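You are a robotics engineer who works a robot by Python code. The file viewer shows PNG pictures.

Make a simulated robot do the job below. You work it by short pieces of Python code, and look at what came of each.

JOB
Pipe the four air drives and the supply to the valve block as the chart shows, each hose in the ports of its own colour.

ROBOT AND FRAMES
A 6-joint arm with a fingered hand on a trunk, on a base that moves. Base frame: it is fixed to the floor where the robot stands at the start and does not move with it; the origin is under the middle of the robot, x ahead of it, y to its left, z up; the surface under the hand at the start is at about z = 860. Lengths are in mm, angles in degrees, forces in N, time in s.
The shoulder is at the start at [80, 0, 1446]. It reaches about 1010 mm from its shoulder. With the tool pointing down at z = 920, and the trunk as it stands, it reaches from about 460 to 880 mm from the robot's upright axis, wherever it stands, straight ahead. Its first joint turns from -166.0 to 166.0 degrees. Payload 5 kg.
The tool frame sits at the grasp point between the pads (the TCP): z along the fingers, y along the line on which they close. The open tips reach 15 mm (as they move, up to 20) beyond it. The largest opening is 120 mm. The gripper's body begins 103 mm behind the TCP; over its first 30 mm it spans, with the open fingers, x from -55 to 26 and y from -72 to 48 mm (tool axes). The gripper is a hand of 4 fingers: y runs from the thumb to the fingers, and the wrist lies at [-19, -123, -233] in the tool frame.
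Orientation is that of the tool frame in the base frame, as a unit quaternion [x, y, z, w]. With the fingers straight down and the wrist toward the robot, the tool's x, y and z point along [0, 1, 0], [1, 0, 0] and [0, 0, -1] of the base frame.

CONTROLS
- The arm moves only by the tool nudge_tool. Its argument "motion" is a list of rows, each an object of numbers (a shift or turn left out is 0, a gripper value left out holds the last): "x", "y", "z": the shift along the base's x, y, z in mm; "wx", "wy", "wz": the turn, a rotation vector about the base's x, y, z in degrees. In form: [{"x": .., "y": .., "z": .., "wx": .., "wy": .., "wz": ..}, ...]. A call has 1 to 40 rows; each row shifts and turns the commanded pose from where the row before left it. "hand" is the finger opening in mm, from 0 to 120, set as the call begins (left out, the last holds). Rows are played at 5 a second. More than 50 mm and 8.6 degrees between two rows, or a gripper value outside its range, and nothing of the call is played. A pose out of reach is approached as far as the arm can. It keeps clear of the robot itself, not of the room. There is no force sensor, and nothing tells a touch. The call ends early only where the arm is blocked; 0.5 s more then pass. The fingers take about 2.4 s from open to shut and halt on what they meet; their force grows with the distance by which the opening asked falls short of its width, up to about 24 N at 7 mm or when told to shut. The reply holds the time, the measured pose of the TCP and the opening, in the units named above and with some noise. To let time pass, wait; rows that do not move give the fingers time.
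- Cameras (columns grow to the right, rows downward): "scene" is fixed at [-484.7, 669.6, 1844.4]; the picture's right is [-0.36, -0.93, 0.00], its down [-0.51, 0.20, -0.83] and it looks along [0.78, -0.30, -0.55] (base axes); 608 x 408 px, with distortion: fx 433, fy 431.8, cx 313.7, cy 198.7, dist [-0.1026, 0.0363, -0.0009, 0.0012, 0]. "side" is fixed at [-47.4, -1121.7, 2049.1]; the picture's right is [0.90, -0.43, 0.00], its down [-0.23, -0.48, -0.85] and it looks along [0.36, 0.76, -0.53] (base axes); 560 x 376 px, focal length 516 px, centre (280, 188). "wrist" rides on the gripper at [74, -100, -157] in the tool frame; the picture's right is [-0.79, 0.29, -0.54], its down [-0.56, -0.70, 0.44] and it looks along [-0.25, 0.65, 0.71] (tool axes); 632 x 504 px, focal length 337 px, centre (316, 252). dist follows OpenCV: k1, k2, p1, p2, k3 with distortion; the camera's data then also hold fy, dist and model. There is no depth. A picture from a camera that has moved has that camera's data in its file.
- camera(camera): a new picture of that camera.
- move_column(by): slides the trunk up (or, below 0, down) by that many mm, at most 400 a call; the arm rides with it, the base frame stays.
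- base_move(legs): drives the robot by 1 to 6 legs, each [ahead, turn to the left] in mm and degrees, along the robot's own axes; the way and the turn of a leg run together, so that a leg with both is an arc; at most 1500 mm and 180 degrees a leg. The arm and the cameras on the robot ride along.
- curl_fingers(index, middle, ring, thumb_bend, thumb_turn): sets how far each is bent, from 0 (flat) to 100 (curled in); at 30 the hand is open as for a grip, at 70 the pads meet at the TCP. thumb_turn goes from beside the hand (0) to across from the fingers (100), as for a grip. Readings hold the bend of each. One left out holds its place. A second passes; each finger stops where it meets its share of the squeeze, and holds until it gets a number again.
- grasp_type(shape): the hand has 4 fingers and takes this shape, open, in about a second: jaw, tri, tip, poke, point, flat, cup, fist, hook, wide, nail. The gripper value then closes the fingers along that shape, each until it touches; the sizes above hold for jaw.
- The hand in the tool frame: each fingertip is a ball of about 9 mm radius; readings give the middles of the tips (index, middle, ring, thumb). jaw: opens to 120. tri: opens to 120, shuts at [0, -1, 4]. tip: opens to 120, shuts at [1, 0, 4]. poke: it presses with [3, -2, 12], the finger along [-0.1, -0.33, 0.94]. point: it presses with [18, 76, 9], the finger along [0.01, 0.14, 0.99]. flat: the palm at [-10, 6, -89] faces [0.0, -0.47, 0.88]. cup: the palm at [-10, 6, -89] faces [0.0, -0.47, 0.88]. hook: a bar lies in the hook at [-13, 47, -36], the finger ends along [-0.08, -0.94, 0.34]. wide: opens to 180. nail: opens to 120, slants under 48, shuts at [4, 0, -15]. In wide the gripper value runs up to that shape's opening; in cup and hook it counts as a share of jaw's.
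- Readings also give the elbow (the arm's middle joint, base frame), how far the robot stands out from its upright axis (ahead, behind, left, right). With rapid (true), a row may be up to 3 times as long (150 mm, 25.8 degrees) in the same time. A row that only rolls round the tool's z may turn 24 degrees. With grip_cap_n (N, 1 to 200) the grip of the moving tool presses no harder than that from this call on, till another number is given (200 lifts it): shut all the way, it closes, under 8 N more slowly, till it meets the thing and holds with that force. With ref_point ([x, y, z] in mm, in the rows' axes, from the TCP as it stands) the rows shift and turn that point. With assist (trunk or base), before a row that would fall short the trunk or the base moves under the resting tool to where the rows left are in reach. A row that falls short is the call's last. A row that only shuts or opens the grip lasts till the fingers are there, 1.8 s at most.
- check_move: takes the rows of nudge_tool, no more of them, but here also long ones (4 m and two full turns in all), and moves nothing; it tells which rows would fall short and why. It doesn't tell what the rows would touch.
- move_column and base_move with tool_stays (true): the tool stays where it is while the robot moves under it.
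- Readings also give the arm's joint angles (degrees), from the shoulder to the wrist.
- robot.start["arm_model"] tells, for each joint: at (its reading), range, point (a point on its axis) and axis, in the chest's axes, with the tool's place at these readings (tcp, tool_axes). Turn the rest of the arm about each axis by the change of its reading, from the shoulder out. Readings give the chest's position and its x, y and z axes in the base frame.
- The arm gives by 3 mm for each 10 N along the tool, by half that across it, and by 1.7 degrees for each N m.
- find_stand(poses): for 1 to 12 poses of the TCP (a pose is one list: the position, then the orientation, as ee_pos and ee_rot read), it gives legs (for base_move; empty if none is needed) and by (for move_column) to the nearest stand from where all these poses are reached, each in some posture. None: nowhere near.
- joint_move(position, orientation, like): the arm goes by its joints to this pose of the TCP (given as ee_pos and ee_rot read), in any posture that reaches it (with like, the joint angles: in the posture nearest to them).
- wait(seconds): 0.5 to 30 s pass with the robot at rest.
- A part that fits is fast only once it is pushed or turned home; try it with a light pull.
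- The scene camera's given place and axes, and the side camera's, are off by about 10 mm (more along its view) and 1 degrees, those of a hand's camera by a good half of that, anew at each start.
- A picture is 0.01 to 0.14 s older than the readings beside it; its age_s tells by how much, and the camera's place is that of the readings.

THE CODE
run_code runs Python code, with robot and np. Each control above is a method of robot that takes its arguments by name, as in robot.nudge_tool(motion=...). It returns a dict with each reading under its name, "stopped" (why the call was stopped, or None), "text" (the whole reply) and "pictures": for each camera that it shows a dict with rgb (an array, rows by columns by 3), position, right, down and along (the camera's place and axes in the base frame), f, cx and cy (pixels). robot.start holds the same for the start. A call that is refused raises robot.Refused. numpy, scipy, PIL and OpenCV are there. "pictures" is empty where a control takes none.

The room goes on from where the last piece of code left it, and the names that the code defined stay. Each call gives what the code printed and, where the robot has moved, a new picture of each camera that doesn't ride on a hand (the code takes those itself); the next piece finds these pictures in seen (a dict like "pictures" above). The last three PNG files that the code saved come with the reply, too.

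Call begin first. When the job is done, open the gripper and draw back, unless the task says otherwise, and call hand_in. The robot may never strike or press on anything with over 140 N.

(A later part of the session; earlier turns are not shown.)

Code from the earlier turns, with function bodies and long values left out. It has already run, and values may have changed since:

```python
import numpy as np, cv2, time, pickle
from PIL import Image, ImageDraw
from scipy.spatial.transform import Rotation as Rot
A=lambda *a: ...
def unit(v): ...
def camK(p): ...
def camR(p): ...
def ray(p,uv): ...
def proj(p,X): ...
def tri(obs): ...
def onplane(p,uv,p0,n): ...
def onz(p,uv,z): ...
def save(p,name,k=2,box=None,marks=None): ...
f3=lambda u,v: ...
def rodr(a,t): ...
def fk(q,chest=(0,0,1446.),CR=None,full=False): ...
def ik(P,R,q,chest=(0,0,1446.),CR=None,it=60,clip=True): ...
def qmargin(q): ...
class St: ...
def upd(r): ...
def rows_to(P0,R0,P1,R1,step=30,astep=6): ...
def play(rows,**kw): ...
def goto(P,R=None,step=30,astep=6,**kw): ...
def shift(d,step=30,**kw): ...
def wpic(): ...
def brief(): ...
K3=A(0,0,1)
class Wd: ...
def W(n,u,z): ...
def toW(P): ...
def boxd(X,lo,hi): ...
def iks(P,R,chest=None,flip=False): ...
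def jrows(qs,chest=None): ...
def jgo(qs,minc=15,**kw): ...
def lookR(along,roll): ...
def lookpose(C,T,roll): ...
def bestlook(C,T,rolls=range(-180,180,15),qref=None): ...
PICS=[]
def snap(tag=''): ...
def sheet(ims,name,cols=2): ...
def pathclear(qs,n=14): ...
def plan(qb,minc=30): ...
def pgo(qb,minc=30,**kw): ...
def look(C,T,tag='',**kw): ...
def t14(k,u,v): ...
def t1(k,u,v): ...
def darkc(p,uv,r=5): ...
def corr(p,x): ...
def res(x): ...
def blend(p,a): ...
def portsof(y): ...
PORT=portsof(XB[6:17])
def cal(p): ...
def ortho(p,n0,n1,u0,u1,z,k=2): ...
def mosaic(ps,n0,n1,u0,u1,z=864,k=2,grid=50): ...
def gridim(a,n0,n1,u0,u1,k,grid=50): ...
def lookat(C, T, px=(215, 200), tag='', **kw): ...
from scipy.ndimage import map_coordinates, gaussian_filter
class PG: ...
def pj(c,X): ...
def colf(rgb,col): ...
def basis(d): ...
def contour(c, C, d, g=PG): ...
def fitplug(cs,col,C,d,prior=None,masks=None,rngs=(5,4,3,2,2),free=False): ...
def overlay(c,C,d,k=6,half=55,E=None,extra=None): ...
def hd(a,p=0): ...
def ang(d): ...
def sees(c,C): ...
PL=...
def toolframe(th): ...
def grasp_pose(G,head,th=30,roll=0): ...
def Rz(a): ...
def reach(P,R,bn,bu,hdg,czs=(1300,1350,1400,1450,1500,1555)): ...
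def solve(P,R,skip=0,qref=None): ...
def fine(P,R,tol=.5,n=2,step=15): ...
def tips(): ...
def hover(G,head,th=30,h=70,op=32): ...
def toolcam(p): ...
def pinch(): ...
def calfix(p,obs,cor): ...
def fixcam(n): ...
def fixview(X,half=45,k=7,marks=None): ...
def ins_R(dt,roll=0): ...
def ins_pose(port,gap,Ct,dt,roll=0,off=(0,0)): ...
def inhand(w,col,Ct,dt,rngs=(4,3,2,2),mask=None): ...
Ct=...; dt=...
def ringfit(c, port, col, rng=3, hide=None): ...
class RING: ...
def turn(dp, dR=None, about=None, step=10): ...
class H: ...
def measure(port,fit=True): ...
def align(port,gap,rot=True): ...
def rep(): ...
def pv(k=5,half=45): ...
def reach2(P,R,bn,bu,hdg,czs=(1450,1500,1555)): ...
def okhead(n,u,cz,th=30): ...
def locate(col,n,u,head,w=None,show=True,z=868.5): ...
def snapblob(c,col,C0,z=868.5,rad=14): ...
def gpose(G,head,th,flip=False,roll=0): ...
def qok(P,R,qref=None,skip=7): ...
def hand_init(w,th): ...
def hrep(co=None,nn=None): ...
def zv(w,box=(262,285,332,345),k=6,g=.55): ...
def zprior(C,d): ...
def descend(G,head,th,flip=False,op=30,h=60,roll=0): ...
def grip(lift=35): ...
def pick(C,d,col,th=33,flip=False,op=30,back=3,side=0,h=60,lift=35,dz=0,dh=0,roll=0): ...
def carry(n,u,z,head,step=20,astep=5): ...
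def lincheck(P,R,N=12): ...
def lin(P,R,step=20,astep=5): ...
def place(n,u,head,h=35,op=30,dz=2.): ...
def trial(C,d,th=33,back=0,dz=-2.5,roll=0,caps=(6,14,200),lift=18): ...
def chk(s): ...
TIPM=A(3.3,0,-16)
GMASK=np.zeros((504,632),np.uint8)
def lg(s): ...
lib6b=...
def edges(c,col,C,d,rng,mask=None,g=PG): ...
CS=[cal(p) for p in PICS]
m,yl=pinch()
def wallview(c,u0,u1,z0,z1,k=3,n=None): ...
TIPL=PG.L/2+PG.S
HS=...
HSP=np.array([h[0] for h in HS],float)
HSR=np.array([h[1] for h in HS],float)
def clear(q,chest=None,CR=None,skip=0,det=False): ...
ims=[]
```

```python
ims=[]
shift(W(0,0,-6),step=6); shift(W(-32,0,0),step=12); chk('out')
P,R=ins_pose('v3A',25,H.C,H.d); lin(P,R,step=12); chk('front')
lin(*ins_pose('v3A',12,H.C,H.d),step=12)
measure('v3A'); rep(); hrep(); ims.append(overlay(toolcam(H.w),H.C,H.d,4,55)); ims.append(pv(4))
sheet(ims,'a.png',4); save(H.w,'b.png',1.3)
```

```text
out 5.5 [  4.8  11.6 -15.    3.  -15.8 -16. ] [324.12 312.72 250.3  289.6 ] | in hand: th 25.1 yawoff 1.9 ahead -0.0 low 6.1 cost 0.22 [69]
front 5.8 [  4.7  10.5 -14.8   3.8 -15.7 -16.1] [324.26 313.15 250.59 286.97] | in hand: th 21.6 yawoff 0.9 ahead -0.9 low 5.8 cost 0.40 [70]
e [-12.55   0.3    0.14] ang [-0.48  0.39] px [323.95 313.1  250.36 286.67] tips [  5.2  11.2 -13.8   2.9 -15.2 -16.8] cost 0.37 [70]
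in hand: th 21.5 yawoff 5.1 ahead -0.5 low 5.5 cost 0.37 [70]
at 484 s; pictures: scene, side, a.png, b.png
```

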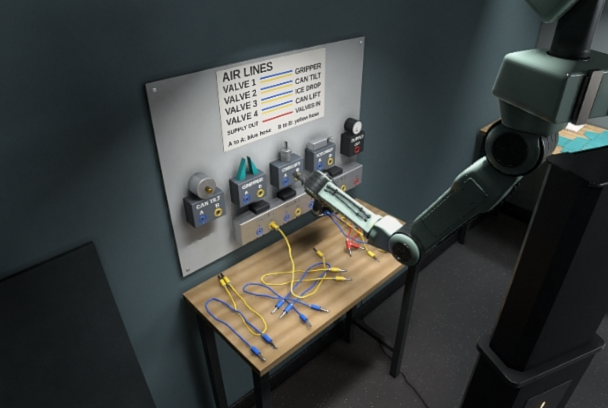

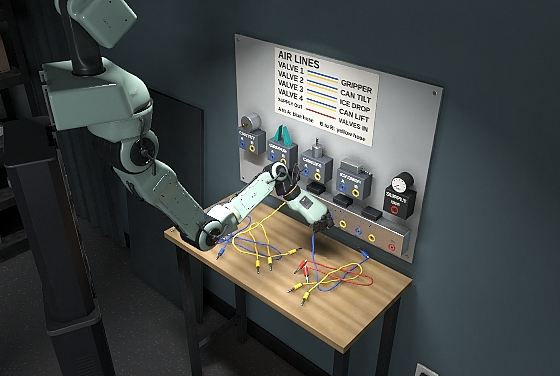

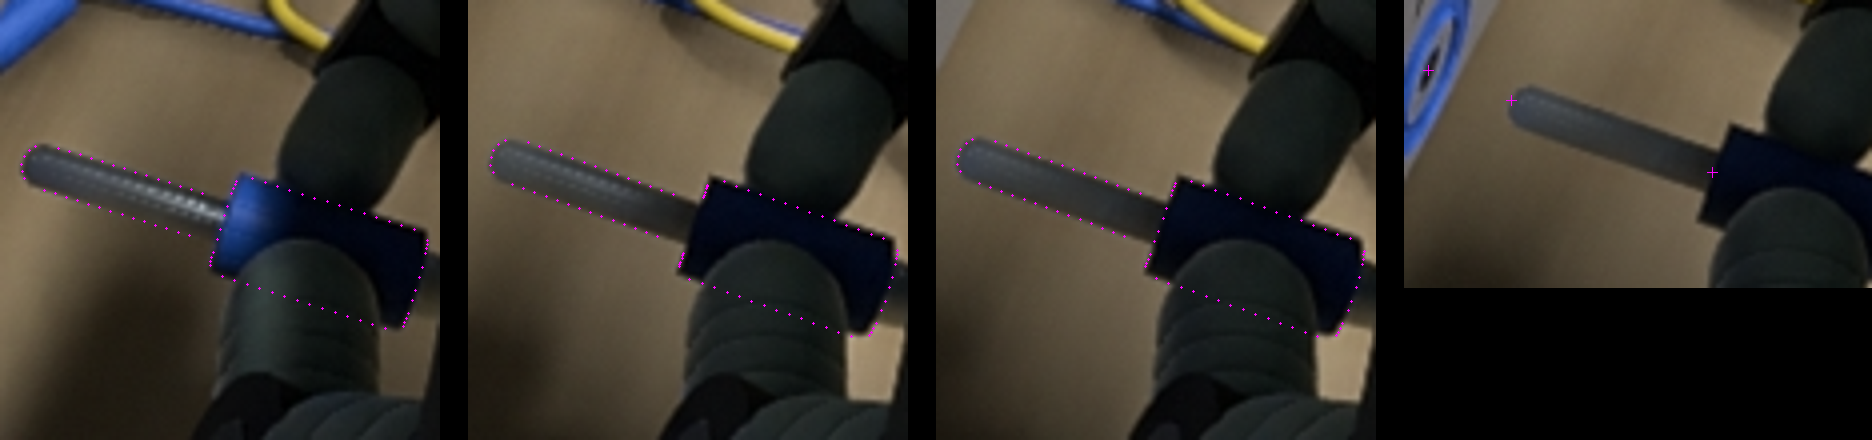

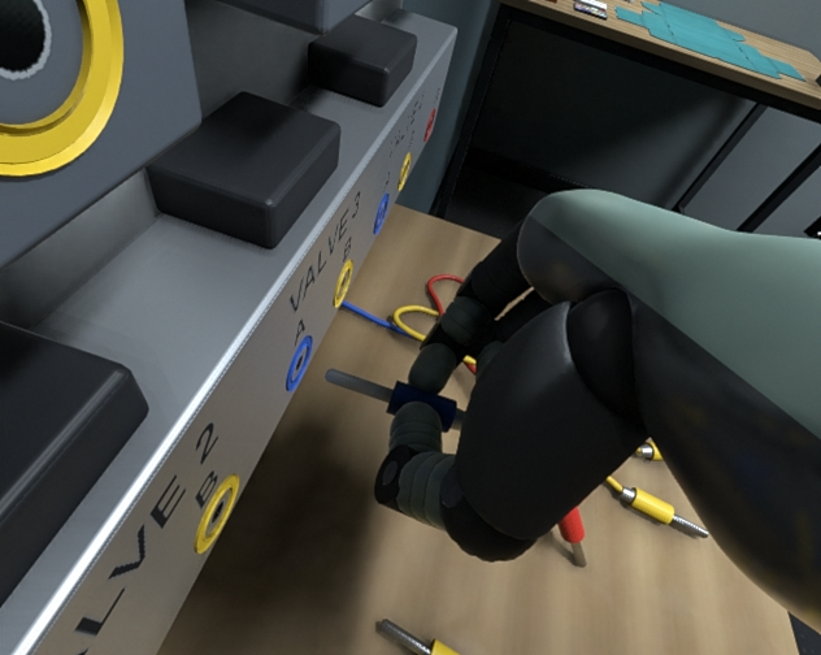

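```python
M0=A(4.0,-2.3,-15.4); Y0=unit([0.075,0.995,0.05])
def pinch():
    t=tips(); return .5*M0+.25*(t[0]+t[3]),unit(Y0*2+unit(t[0]-t[3]))
ims=[]
measure('v3A'); rep(); align('v3A',6); measure('v3A'); rep(); hrep(); ims.append(pv())
align('v3A',3,False); measure('v3A',fit=False); rep(); ims.append(pv())
turn(W(0,-H.e[1]*.5,-H.e[2]*.5)+Wd.n*3); measure('v3A',fit=False); rep(); ims.append(pv())
for i in range(2):
    turn(Wd.n*3); measure('v3A',fit=False); rep(); ims.append(pv())
sheet(ims,'a.png',3)
```

```text
e [-12.77   0.26  -0.35] ang [-0.27  0.24] px [324.04 313.06 250.5  287.02] tips [  5.2  11.2 -13.8   2.9 -15.2 -16.8] cost 0.37 [69]
e [-6.01  0.78 -0.47] ang [ 0.18 -0.  ] px [323.78 313.09 250.24 286.73] tips [  5.2  11.2 -13.8   2.9 -15.2 -16.8] cost 0.66 [71]
in hand: th 21.5 yawoff 3.8 ahead -0.4 low 5.8 cost 0.66 [71]
e [-3.2   0.11  0.33] ang [0.15 0.03] px [323.78 313.09 250.24 286.73] tips [  5.2  11.2 -13.8   2.9 -15.2 -16.8] cost 0.66 [71]
e [-0.38 -0.   -0.22] ang [ 0.17 -0.02] px [323.78 313.09 250.24 286.73] tips [  5.2  11.2 -13.8   2.9 -15.2 -16.8] cost 0.66 [71]
e [ 1.04 -0.11 -1.09] ang [ 0.08 -0.01] px [323.78 313.09 250.24 286.73] tips [  5.2  11.2 -13.8   1.5 -14.6 -17.8] cost 0.66 [71]
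e [ 2.09 -1.43 -0.37] ang [ 0.09 -0.01] px [323.78 313.09 250.24 286.73] tips [  5.2  11.2 -13.8   1.  -14.1 -17.4] cost 0.66 [71]
at 491 s; pictures: scene, side, a.png
```

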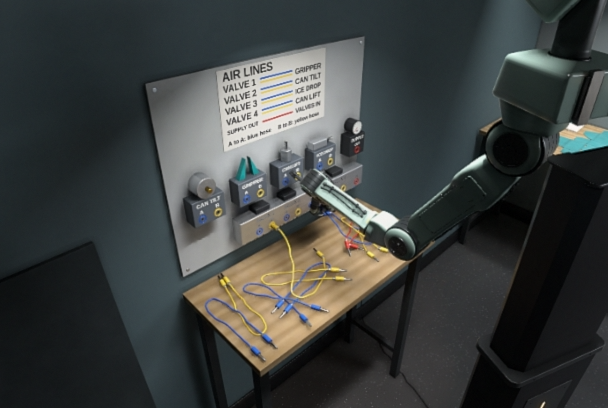

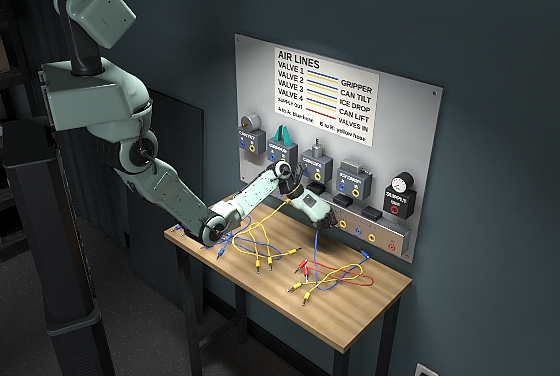

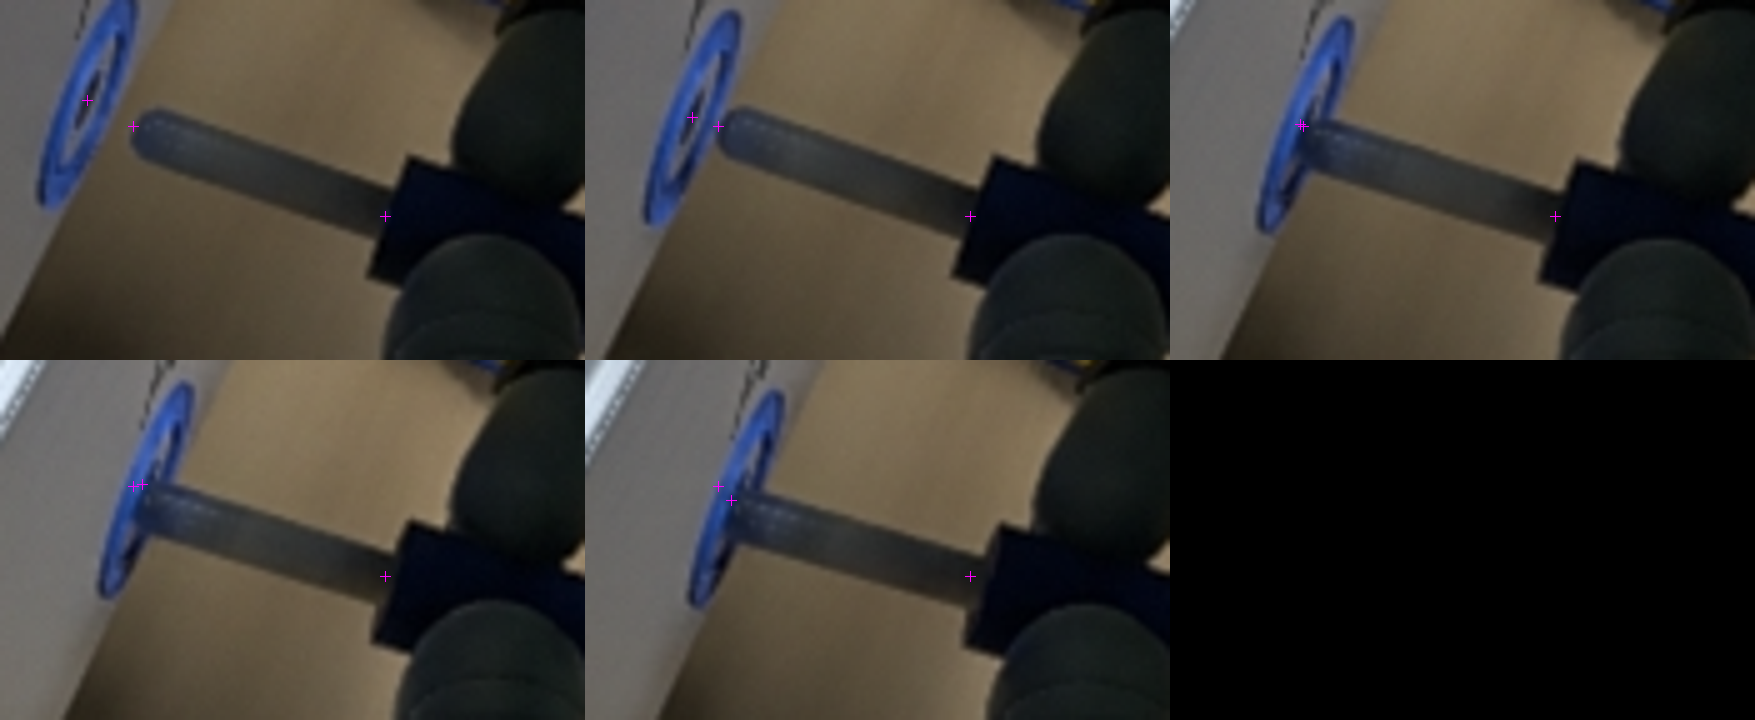

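```python
turn(-Wd.n*11); measure('v3A'); rep(); hrep()
def plugview(c,C,d,k=10):
    ts=np.arange(-30,55,1/k); ss=np.arange(-12,12,1/k); s=unit(np.cross(d,C-c['position'])); T,S_=np.meshgrid(ts,ss)
    X=C+T[...,None]*d+S_[...,None]*s; uv=pj(c,X.reshape(-1,3)).reshape(*T.shape,2).astype(np.float32)
    im=Image.fromarray((255*(cv2.remap(c['rgb'],uv[...,0],uv[...,1],cv2.INTER_CUBIC)/255.)**.7).astype(np.uint8)); dr=ImageDraw.Draw(im)
    for t in (-14,14,44):
        dr.line([(t+30)*k,0,(t+30)*k,30],fill=(255,0,255)); dr.line([(t+30)*k,24*k-30,(t+30)*k,24*k],fill=(255,0,255))
    for s_ in (-7,-3,3,7):
        for x0 in (0,80*k): dr.line([x0,(s_+12)*k,x0+50,(s_+12)*k],fill=(255,0,255))
    return im
ims=[]
lp=lambda C,d:A([(C[2]-869)/.2,d[2]*200])
for col,n,u,a in (('y',495,-380,-163),('b',661.5,-204,67),('b',642,-192.6,80),('y',496,-383,-160)):
    C0=W(n,u,869); best=None
    for i,c in enumerate(CS):
        if sees(c,C0) and sees(c,C0+hd(a)*44) and c['along'][2]<-.8 and np.linalg.norm(C0-c['position'])<275:
            C1,d1=fitplug([c],col,C0,hd(a),prior=lp)
            if fitplug.n[0]>80 and np.linalg.norm(C1-C0)<2.5 and (best is None or fitplug.cost<best[0]): best=(fitplug.cost,i,C1,d1)
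    if best: print(best[:2],toW(best[2]),unit(best[2]-CS[best[1]]['position'])@best[3]); ims.append(plugview(CS[best[1]],*best[2:]))
ims.append(plugview(toolcam(H.w),H.C,H.d))
w_=[p for p in PICS if p['tag']==''][6]; ims.append(plugview(toolcam(w_),Ct,dt))
sheet(ims,'a.png',2)
```

```text
e [-6.45  0.69 -0.84] ang [ 1.43 -1.12] px [325.53 313.72 251.18 289.55] tips [  6.4  11.1 -14.4   2.  -14.9 -16.3] cost 0.48 [69]
in hand: th 22.6 yawoff 3.7 ahead -1.4 low 5.7 cost 0.48 [69]
(np.float64(0.18265321189302433), 54) [ 495.62 -380.2   868.88] -0.07879521891306875
(np.float64(0.14332351850047653), 72) [ 661.67 -204.23  868.84] 0.10690694777806677
(np.float64(0.21812609819401257), 105) [ 642.37 -192.73  868.84] 0.08572530906113587
(np.float64(0.3641735953912576), 64) [ 496.37 -383.11  868.9 ] -0.0968980974824105
at 492 s; pictures: scene, side, a.png
```

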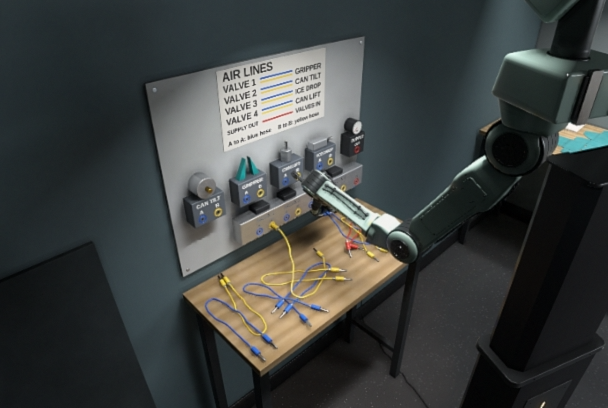

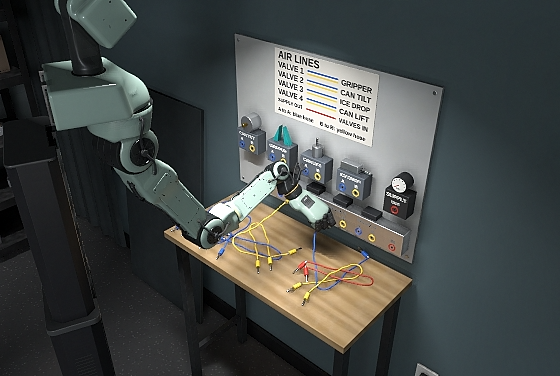

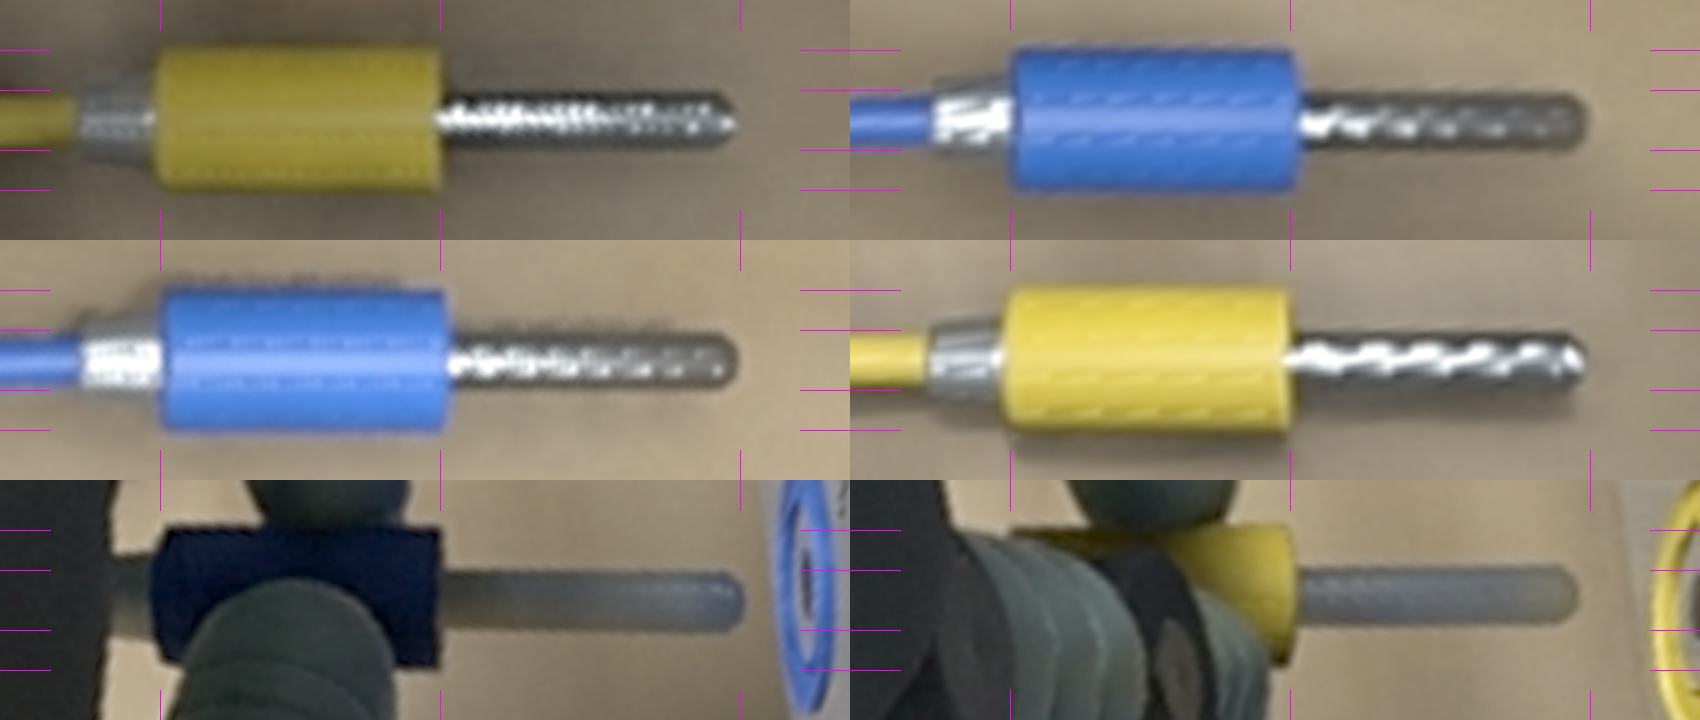

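```python
PG.R=7.1; PG.S=30.; PG.r=3.1; TIPL=44.
def rayoff():
    v=toW(H.Tw-H.c['position']); v[0]=0; return W(*unit(v))
def sleevefront(w):
    # shift of the sleeve's front in the picture, against the stored pose
    edges.cut=36; C,d=inhand(w,H.col,H.C,H.d,rngs=(4,3,2)); edges.cut=None
    return C,d
ims=[]
measure('v3A'); rep(); hrep()
off=rayoff()*2.5
turn(H.X+off-Wd.n*3-H.Tw,Rot.align_vectors([Wd.n],[H.dw])[0].as_matrix(),H.Tw); measure('v3A',fit=False); rep(); ims.append(pv())
for i in range(4):
    turn(Wd.n*2); measure('v3A',fit=False); C,d=sleevefront(H.w); print(H.e,'pushed back',(H.C-C)@H.d,'turned',np.degrees(np.arccos(d@H.d))); ims.append(pv())
ims.append(fixview(PORT['v3A'],16,11)[1])
sheet(ims,'a.png',3)
```

```text
e [-6.55  1.16 -0.23] ang [ 1.52 -1.15] px [325.46 313.6  251.29 289.63] tips [  6.4  11.1 -14.4   2.  -14.9 -16.3] cost 0.51 [69]
in hand: th 22.7 yawoff 3.6 ahead -1.3 low 5.1 cost 0.51 [69]
e [-2.46  0.13 -1.5 ] ang [0.18 0.09] px [325.46 313.6  251.29 289.63] tips [  5.9  10.6 -14.5   2.9 -14.9 -15.7] cost 0.51 [69]
[-0.53  0.04 -2.84] pushed back -0.29215415055462834 turned 2.1977718066131318
[ 1.66 -0.88 -1.87] pushed back -0.2886451913727384 turned 1.840806749973839
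[ 3.82 -0.52 -1.55] pushed back -0.21559889814586916 turned 1.7648305289795758
[ 5.25  0.63 -1.83] pushed back -0.5386764265588074 turned 2.180053379693249
at 498 s; pictures: scene, side, a.png
```

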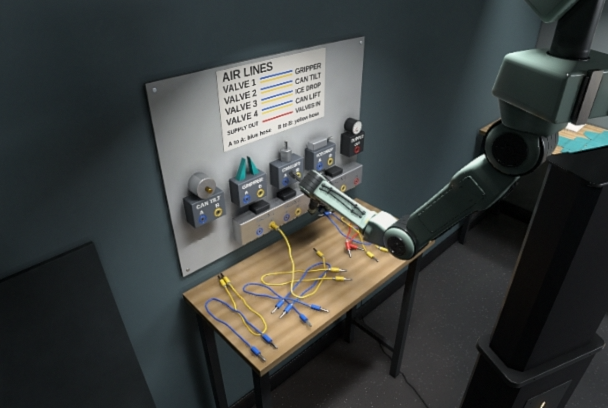

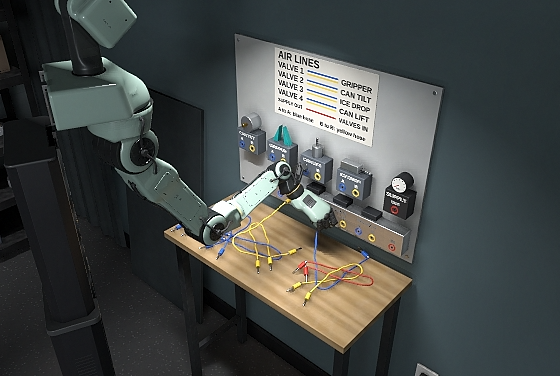

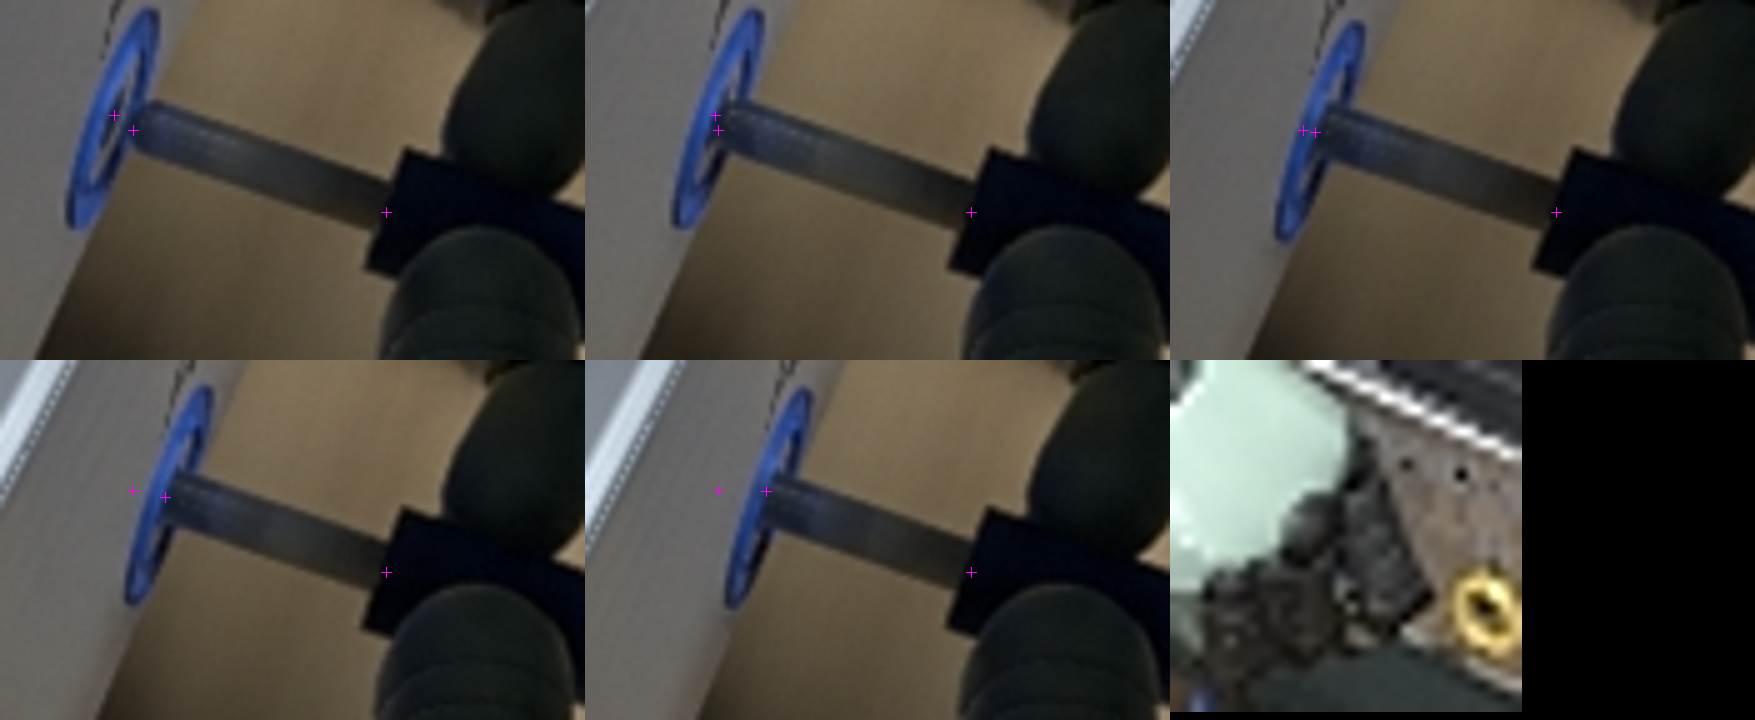

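```python
ims=[]
def pinchW(): return St.P+St.R@(M0+A(0,0,3))
def st(s):
    w=snap(); c=cal(w); H.w=w
    print(s,'pinch',toW(St.P+St.R@M0-PORT['v3A']),'camgap %.1f'%(Wd.face-toW(St.P+St.R@A(79,-118,-178))[0]),St.r['opening'],tips()[[0,3]].ravel()); ims.append(zv(w,(250,262,370,352),3.6,.55))
turn(Wd.n*5); st('+5')
turn(Wd.n*5,rodr(-Wd.u,np.radians(6)),pinchW()); st('+5 p6')
turn(Wd.n*5,rodr(-Wd.u,np.radians(6)),pinchW()); st('+5 p6')
turn(Wd.n*4,rodr(-Wd.u,np.radians(-1.5)),pinchW()); st('+4')
for s in (4,3,3): turn(Wd.n*s); st(s)
sheet(ims,'a.png',4)
```

```text
+5 pinch [-33.62  -1.24   3.45] camgap 21.2 5.5 [  4.8  11.1 -14.1   4.  -15.1 -16.5]
+5 p6 pinch [-29.17  -0.89   1.85] camgap 34.7 6.0 [  5.5  10.1 -15.8   3.1 -14.9 -16.6]
+5 p6 pinch [-24.9   -0.95   4.68] camgap 48.2 5.9 [  5.1   9.6 -14.8   1.9 -15.8 -15.6]
+4 pinch [-24.45  -1.77   4.1 ] camgap 43.2 6.0 [  5.1   9.6 -14.8   1.9 -15.8 -15.6]
4 pinch [-19.61  -1.11   5.1 ] camgap 38.6 6.4 [  5.1   9.6 -14.8   1.9 -15.8 -15.6]
3 pinch [-17.57  -0.58   4.38] camgap 37.3 6.8 [  5.1   9.6 -14.8   1.9 -15.8 -15.6]
3 pinch [-14.39  -0.53   5.78] camgap 34.1 6.8 [  5.1   9.6 -14.8   1.9 -15.8 -15.6]
at 506 s; pictures: scene, side, a.png
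```

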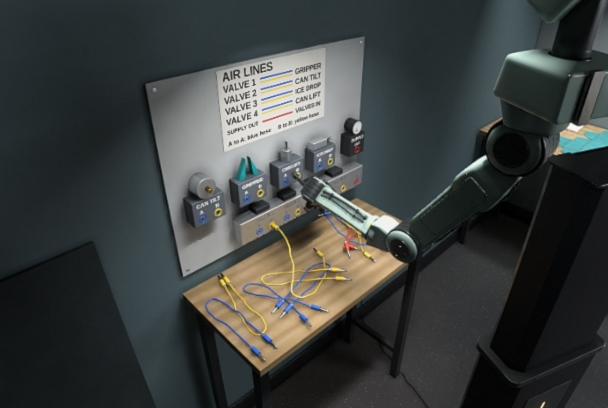

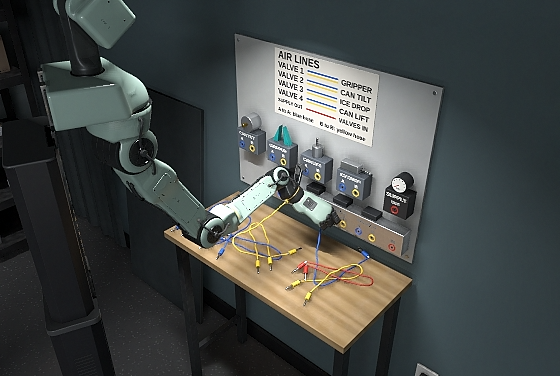

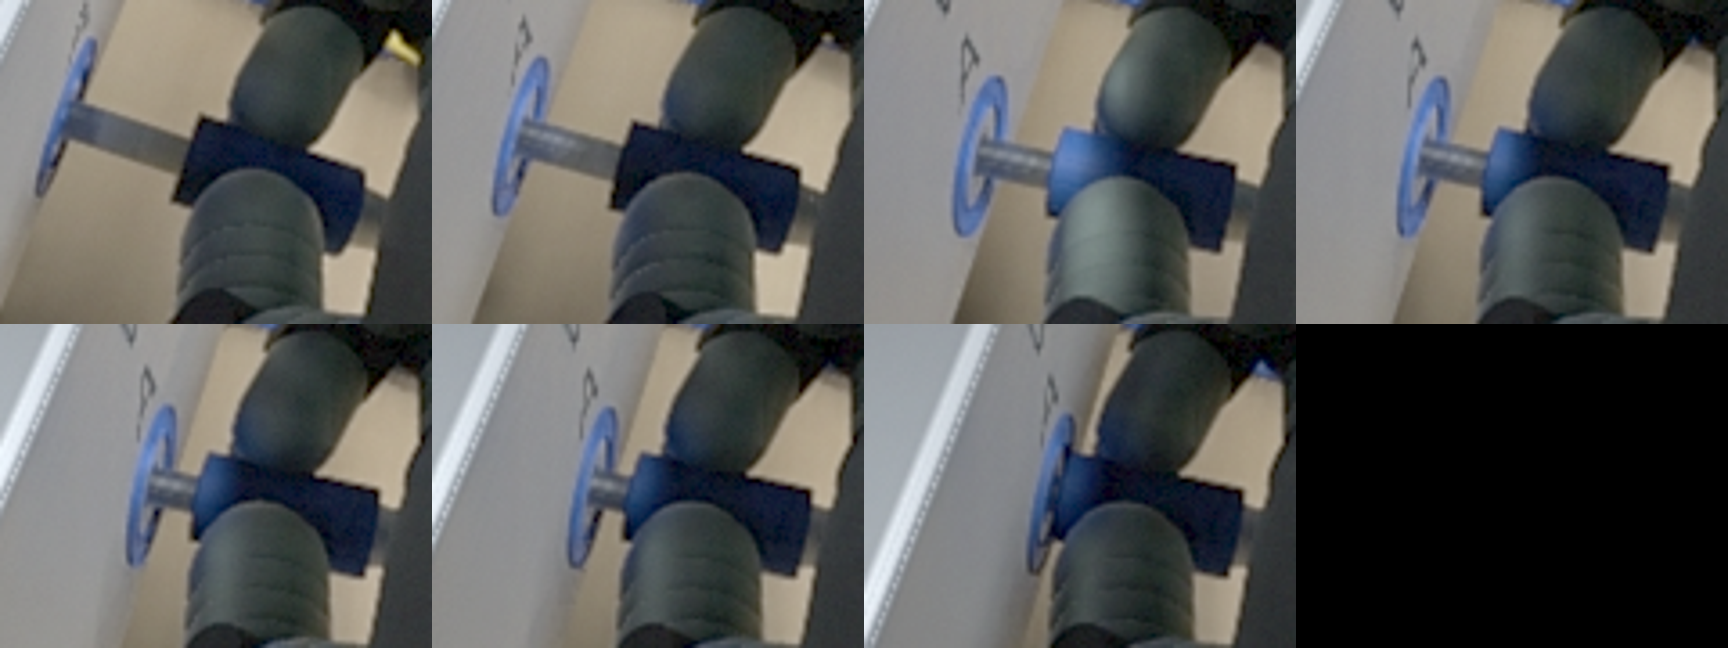

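```python
ims=[]
for s in (3,3,-8,-5): turn(Wd.n*s); st(s)
turn(Wd.n*2); play([{}],hand=28); upd(robot.wait(seconds=.7)); st('open')
shift(W(-8,0,22),step=12); shift(W(-25,0,20),step=20); st('away')
def seated(port,col,w):
    c=cal(w); X=ringfit(c,port,col); edges.cut=-99
    C1,d1=fitplug([c],col,X-Wd.n*14,Wd.n,prior=lambda C,d:np.r_[toW(C-X)[1:]/.3,toW(d)[1:]*100]); edges.cut=None
    print(port,'gap %.1f'%(-toW(C1-X)[0]-14),toW(X-PORT[port])); return overlay(c,C1,d1,4,42)
ims.append(seated('v3A','b',H.w))
sheet(ims,'a.png',4)
ws=[lookat((540,-260,1180),(570,-270,865)),lookat((620,-300,1180),(690,-290,865)),lookat((500,-130,1180),(500,-130,865))]
mosaic(ws,390,830,-470,30,k=2.4).save('b.png')
```

```text
3 pinch [-11.31  -1.22   4.62] camgap 29.8 7.0 [  5.1   9.6 -14.8   1.9 -15.8 -15.6]
3 pinch [-10.24  -1.18   5.51] camgap 28.6 7.2 [  5.3  10.2 -14.4   1.3 -15.3 -17. ]
-8 pinch [-11.07  -1.01   5.8 ] camgap 30.6 5.8 [  7.4  10.5 -14.8   1.5 -14.7 -17.3]
-5 pinch [-10.92  -0.39   4.39] camgap 30.3 5.4 [  7.4  10.5 -14.8   1.6 -15.7 -17. ]
open pinch [-14.83  -0.12   2.69] camgap 34.0 28.7 [  5.1  24.8 -14.7   3.2 -23.3 -16.9]
away pinch [-46.17  -0.16  44.21] camgap 65.4 28.7 [  5.1  24.8 -14.7   3.2 -23.3 -16.9]
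v3A gap -2.2 [-0.9  -0.27 -0.14]
at 525 s; pictures: scene, side, a.png, b.png
```

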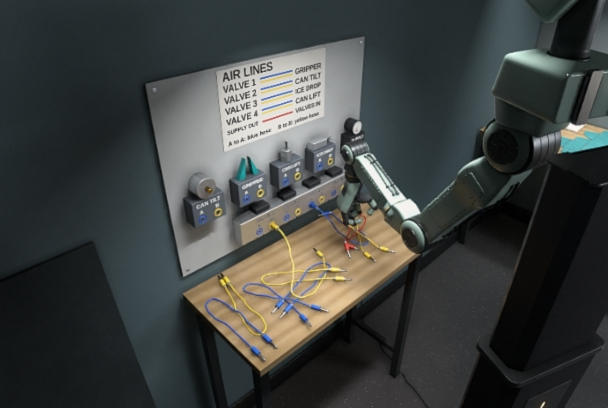

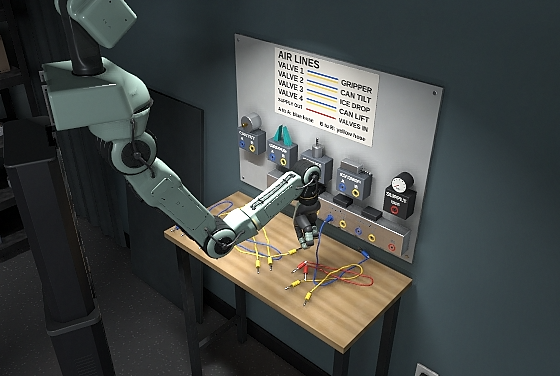

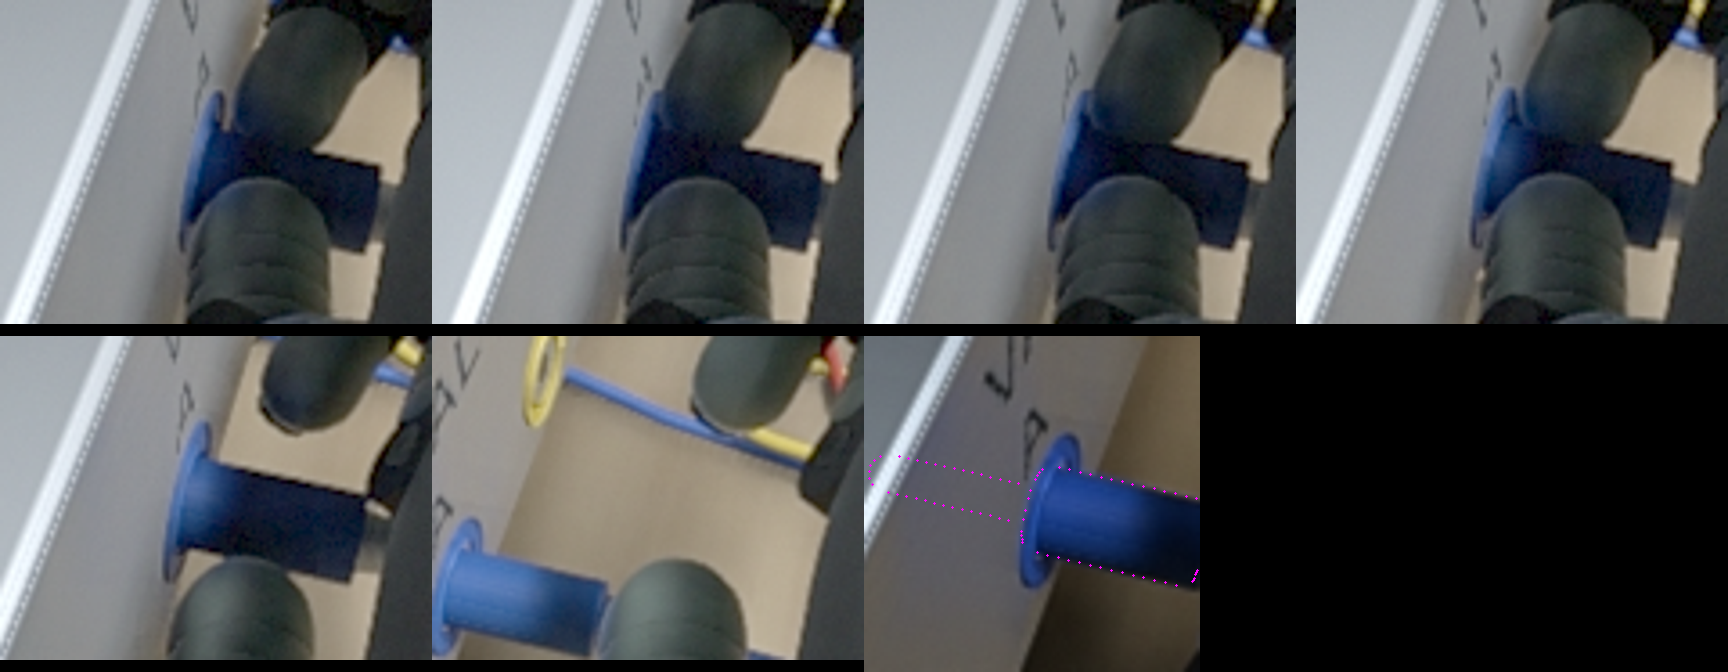

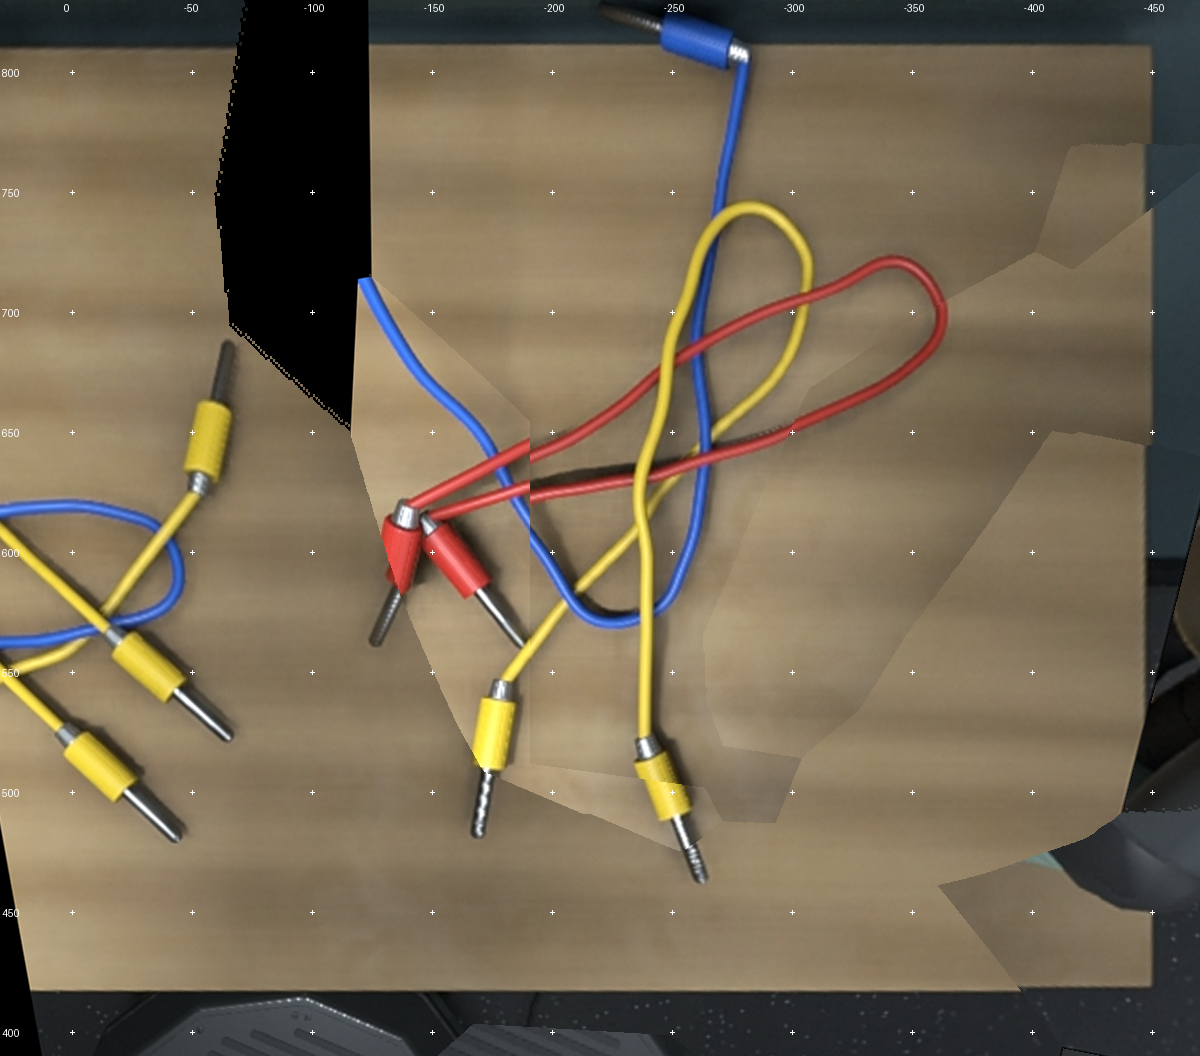

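```python
C,d=locate('y',502,-246,-158); sheet(locate.im,'a.png')
def scan(C,head,ths=(4,-4,-12,-20),czs=(1400,1450,1505,1555),flip=False):
    for th in ths:
        o=[]
        for cz in czs:
            ch=A(0,0,cz); best=(-99,None)
            for s in ([0,30,0,60,20,-90,-110],[0,30,0,60,0,-90,0],[0,30,0,60,-30,-90,130]):
                q,e=ik(*gpose(C,head,th,flip),s,ch,np.eye(3),it=40)
                if e>.5 or q[5]>0: continue
                q2,e2=ik(*gpose(C+K3*50,head,th,flip),q,ch,np.eye(3))
                m=min(qmargin(q),clear(q,ch,np.eye(3),skip=7),qmargin(q2) if e2<.5 else -9)
                if m>best[0]: best=(int(m),int(q[6]))
            o.append((cz,)+best)
        print(th,o)
scan(C,ang(d)[0])
```

```text
plug [ 503.97 -246.93  870.47] [-159.45   -4.7 ] cost 0.13 [86]
4 [(1400, -99, None), (1450, -99, None), (1505, -9, -140), (1555, -99, None)]
-4 [(1400, -99, None), (1450, -99, None), (1505, -9, -144), (1555, 6, -151)]
-12 [(1400, -99, None), (1450, -99, None), (1505, -9, -148), (1555, 6, -154)]
-20 [(1400, -99, None), (1450, -99, None), (1505, -9, -153), (1555, 7, -160)]
at 527 s; pictures: scene, side, a.png
```

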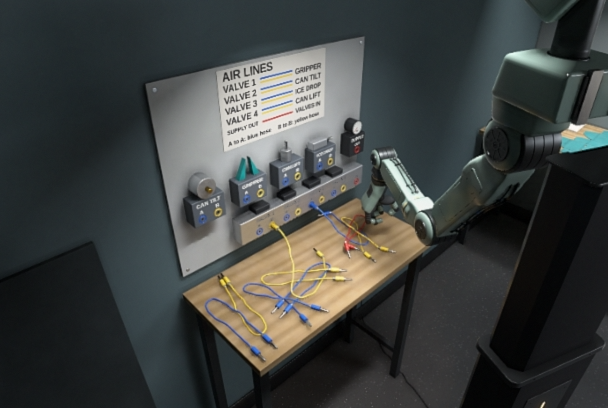

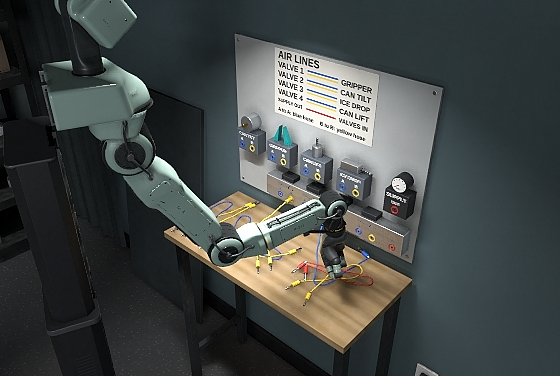

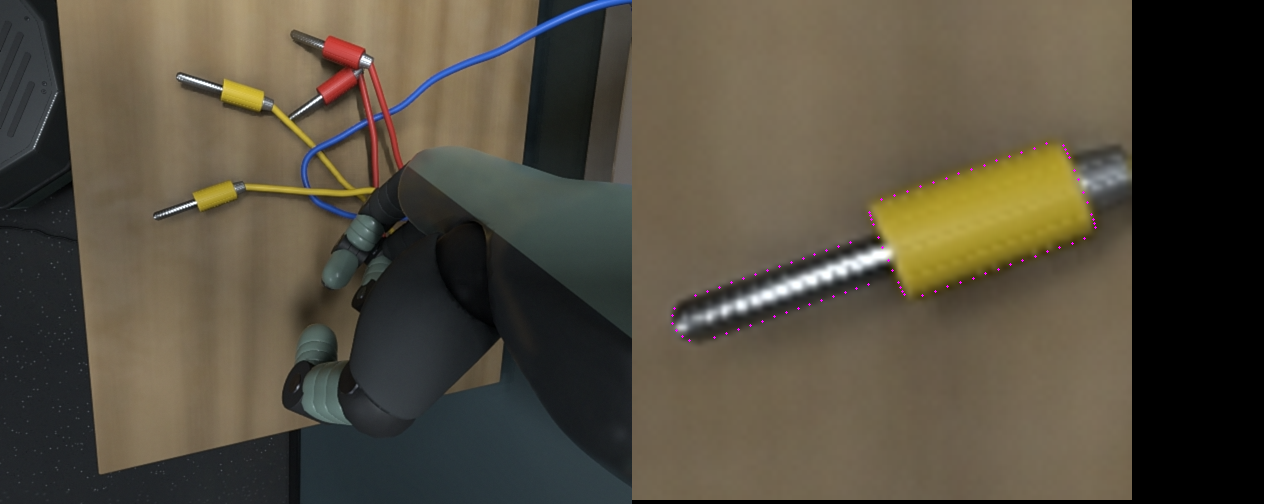

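```python
lib15=r'''
TIPM=A(3.3,0,-16); TIPY=unit([0.5,35,0.8]); ZG=869.3
M0=A(4.0,-2.3,-15.4); Y0=unit([0.075,0.995,0.05])
def held(): 
    t=tips(); return np.linalg.norm(t[0]-t[3])>21
def need():
    if not held(): raise Exception('plug not in the pinch: %s'%tips()[[0,3]].ravel())
def hand_init(w,th,dths=(0,8,-8)):
    m,yl=pinch(); best=None
    for dth in dths:
      for dx in (-1,3):
        t=np.radians(th+dth); d=A(np.cos(t),0,np.sin(t)); d=unit(d-yl*(d@yl)); C=m+d*dx+np.cross(d,yl)*4.
        C,d=inhand(w,H.col,C,d,rngs=(6,4,3,2)); sc=fitplug.cost-fitplug.n[0]*.02
        if best is None or sc<best[0]: best=(sc,C,d,fitplug.cost,fitplug.n)
    _,H.C,H.d,co,nn=best; hrep(co,nn)
def threl(): return np.degrees(np.arctan2(H.d[2],H.d[0]))
def pick(C,d,col,th=4,flip=False,op=27,back=2,side=0,h=50,lift=30,dz=0,dh=0,roll=0):
    head=ang(d)[0]+dh; G=C-hd(ang(d)[0])*back+np.cross(K3,hd(head))*side; G[2]=ZG+dz
    descend(G,head,th,flip,op,h,roll); H.col=col; H.th=th; H.flip=flip; H.head=head
    ws=[snap()]; play([{}],hand=0,grip_cap_n=5); upd(robot.wait(seconds=.7)); ws.append(snap())
    pick.im=[zv(x,(235,255,385,375),3,.8) for x in ws]
    shift([0,0,14],step=7); need(); play([{}],hand=0,grip_cap_n=12); upd(robot.wait(seconds=.5)); play([{}],hand=0,grip_cap_n=200); upd(robot.wait(seconds=.5))
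    if lift>14: shift([0,0,lift-14],step=10)
    w=snap(); need()
    if not flip: hand_init(w,th); pick.im.append(overlay(toolcam(w),H.C,H.d,4,52))
def curstate():
    G=toW(St.P+St.R@TIPM); y=St.R@TIPY; x=np.cross(K3,y); head=ang(x)[0]+(180 if H.flip else 0)
    head=H.head+(head-H.head+180)%360-180
    xx=St.R@toolframe(0)[:,0]; th=np.degrees(np.arctan2(xx[2],xx@unit(x)))
    return A(*G,head,th,np.degrees(np.arcsin(-y[2])))
def spose(s): return gpose(W(*s[:3]),s[3],s[4],H.flip,s[5] if len(s)>5 else 0)
def route(wps,step=18,astep=5,go=True,skip=0):
    s0=curstate(); rows=[]; P0,R0=St.P,St.R; q=St.q.copy(); worst=(99,None)
    for s1 in wps:
        s1=A(list(s1)+[0]*(6-len(s1))); n=int(max(1,np.ceil(np.linalg.norm((s1-s0)[:3])/step),np.ceil(np.linalg.norm((s1-s0)[3:])/astep)))
        for t in np.linspace(0,1,n+1)[1:]:
            s=s0+(s1-s0)*t; P,R=spose(s); qo=q; q,e=ik(P,R,q,St.chest,St.CR)
            m=-99 if e>.5 or np.abs(q-qo).max()>30 else min(qmargin(q),clear(q,skip=skip)+4)
            if m<worst[0]: worst=(round(m,1),s.round(),q.round())
            rows+=rows_to(P0,R0,P,R,49,8.5); P0,R0=P,R
        s0=s1
    if not go: return worst
    if worst[0]<0: raise Exception('route not feasible %s'%(worst,))
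    r=play(rows); H.head=s0[3]
    if 'out of reach' in r['text']: raise Exception([l for l in r['text'].split('\n') if 'reach' in l])
def see(tag=''):
    w=snap(); need(); H.w=w; H.C,H.d=inhand(w,H.col,H.C,H.d,rngs=(6,4,3,2)); print(tag,end=' '); hrep(); return overlay(toolcam(w),H.C,H.d,4,52)
def pivot_front(u,zb):
    return (Wd.face-62,u,zb-27,0,max(threl(),0)+24)
def pivot(u,zb,target=33,nose=24):
    # stem under the lower edge at height zb; the hand leans back about the pinch
    t0=threl(); th=max(t0,0)+nose; up=th-t0; n=Wd.face-41*np.cos(np.radians(up))+10
    zc=lambda a: zb-3-41*np.sin(np.radians(a))+3.5
    route([(Wd.face-62,u,zc(up)-7,0,th),(n,u,zc(up)-7,0,th)],step=12)
    route([(n,u,zc(up),0,th),(n,u,zc(nose),0,th+1),(n,u,zc(nose),0,target+nose)],step=5,astep=4); pivot.w=snap()
    route([(n,u,zc(nose)-8,0,target+nose),(Wd.face-62,u,zc(nose)-8,0,target+nose)],step=12)
    w=snap(); need(); hand_init(w,target-5); return overlay(toolcam(w),H.C,H.d,4,52)
def putdown(n,u,head,dz=1.5,op=28):
    route([(n,u,ZG+25,head,H.th)]); route([(n,u,ZG+dz,head,H.th)],step=7)
    play([{}],hand=op); upd(robot.wait(seconds=.5)); shift([0,0,40],step=15)
'''
open('lib15.py','w').write(lib15); exec(lib15)
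upd(robot.move_column(by=1555-St.chest[2])); brief()
scan(C,ang(d)[0]-18,ths=(4,0,-5),czs=(St.chest[2],))
pick(C,d,'y',th=-2,dh=-18,op=31)
sheet(pick.im,'a.png',3); print(curstate())
```

```text
t 528.0 P [633.8 -72.2 995.8] q [  2.8  25.7   0.   79.3  -1.5 -97.8 -80.7] open 28.7 chest [   0.1   -0.2 1553.7]
4 [(np.float64(1553.7), 9, -133)]
0 [(np.float64(1553.7), 9, -133)]
-5 [(np.float64(1553.7), 10, -135)]
at [-1.18 -0.95  0.59]
in hand: th -2.7 yawoff -8.6 ahead 0.6 low 1.6 cost 0.34 [63]
[ 505.25 -247.08  899.59 -177.78   -1.63   -0.19]
at 540 s; pictures: scene, side, a.png
```

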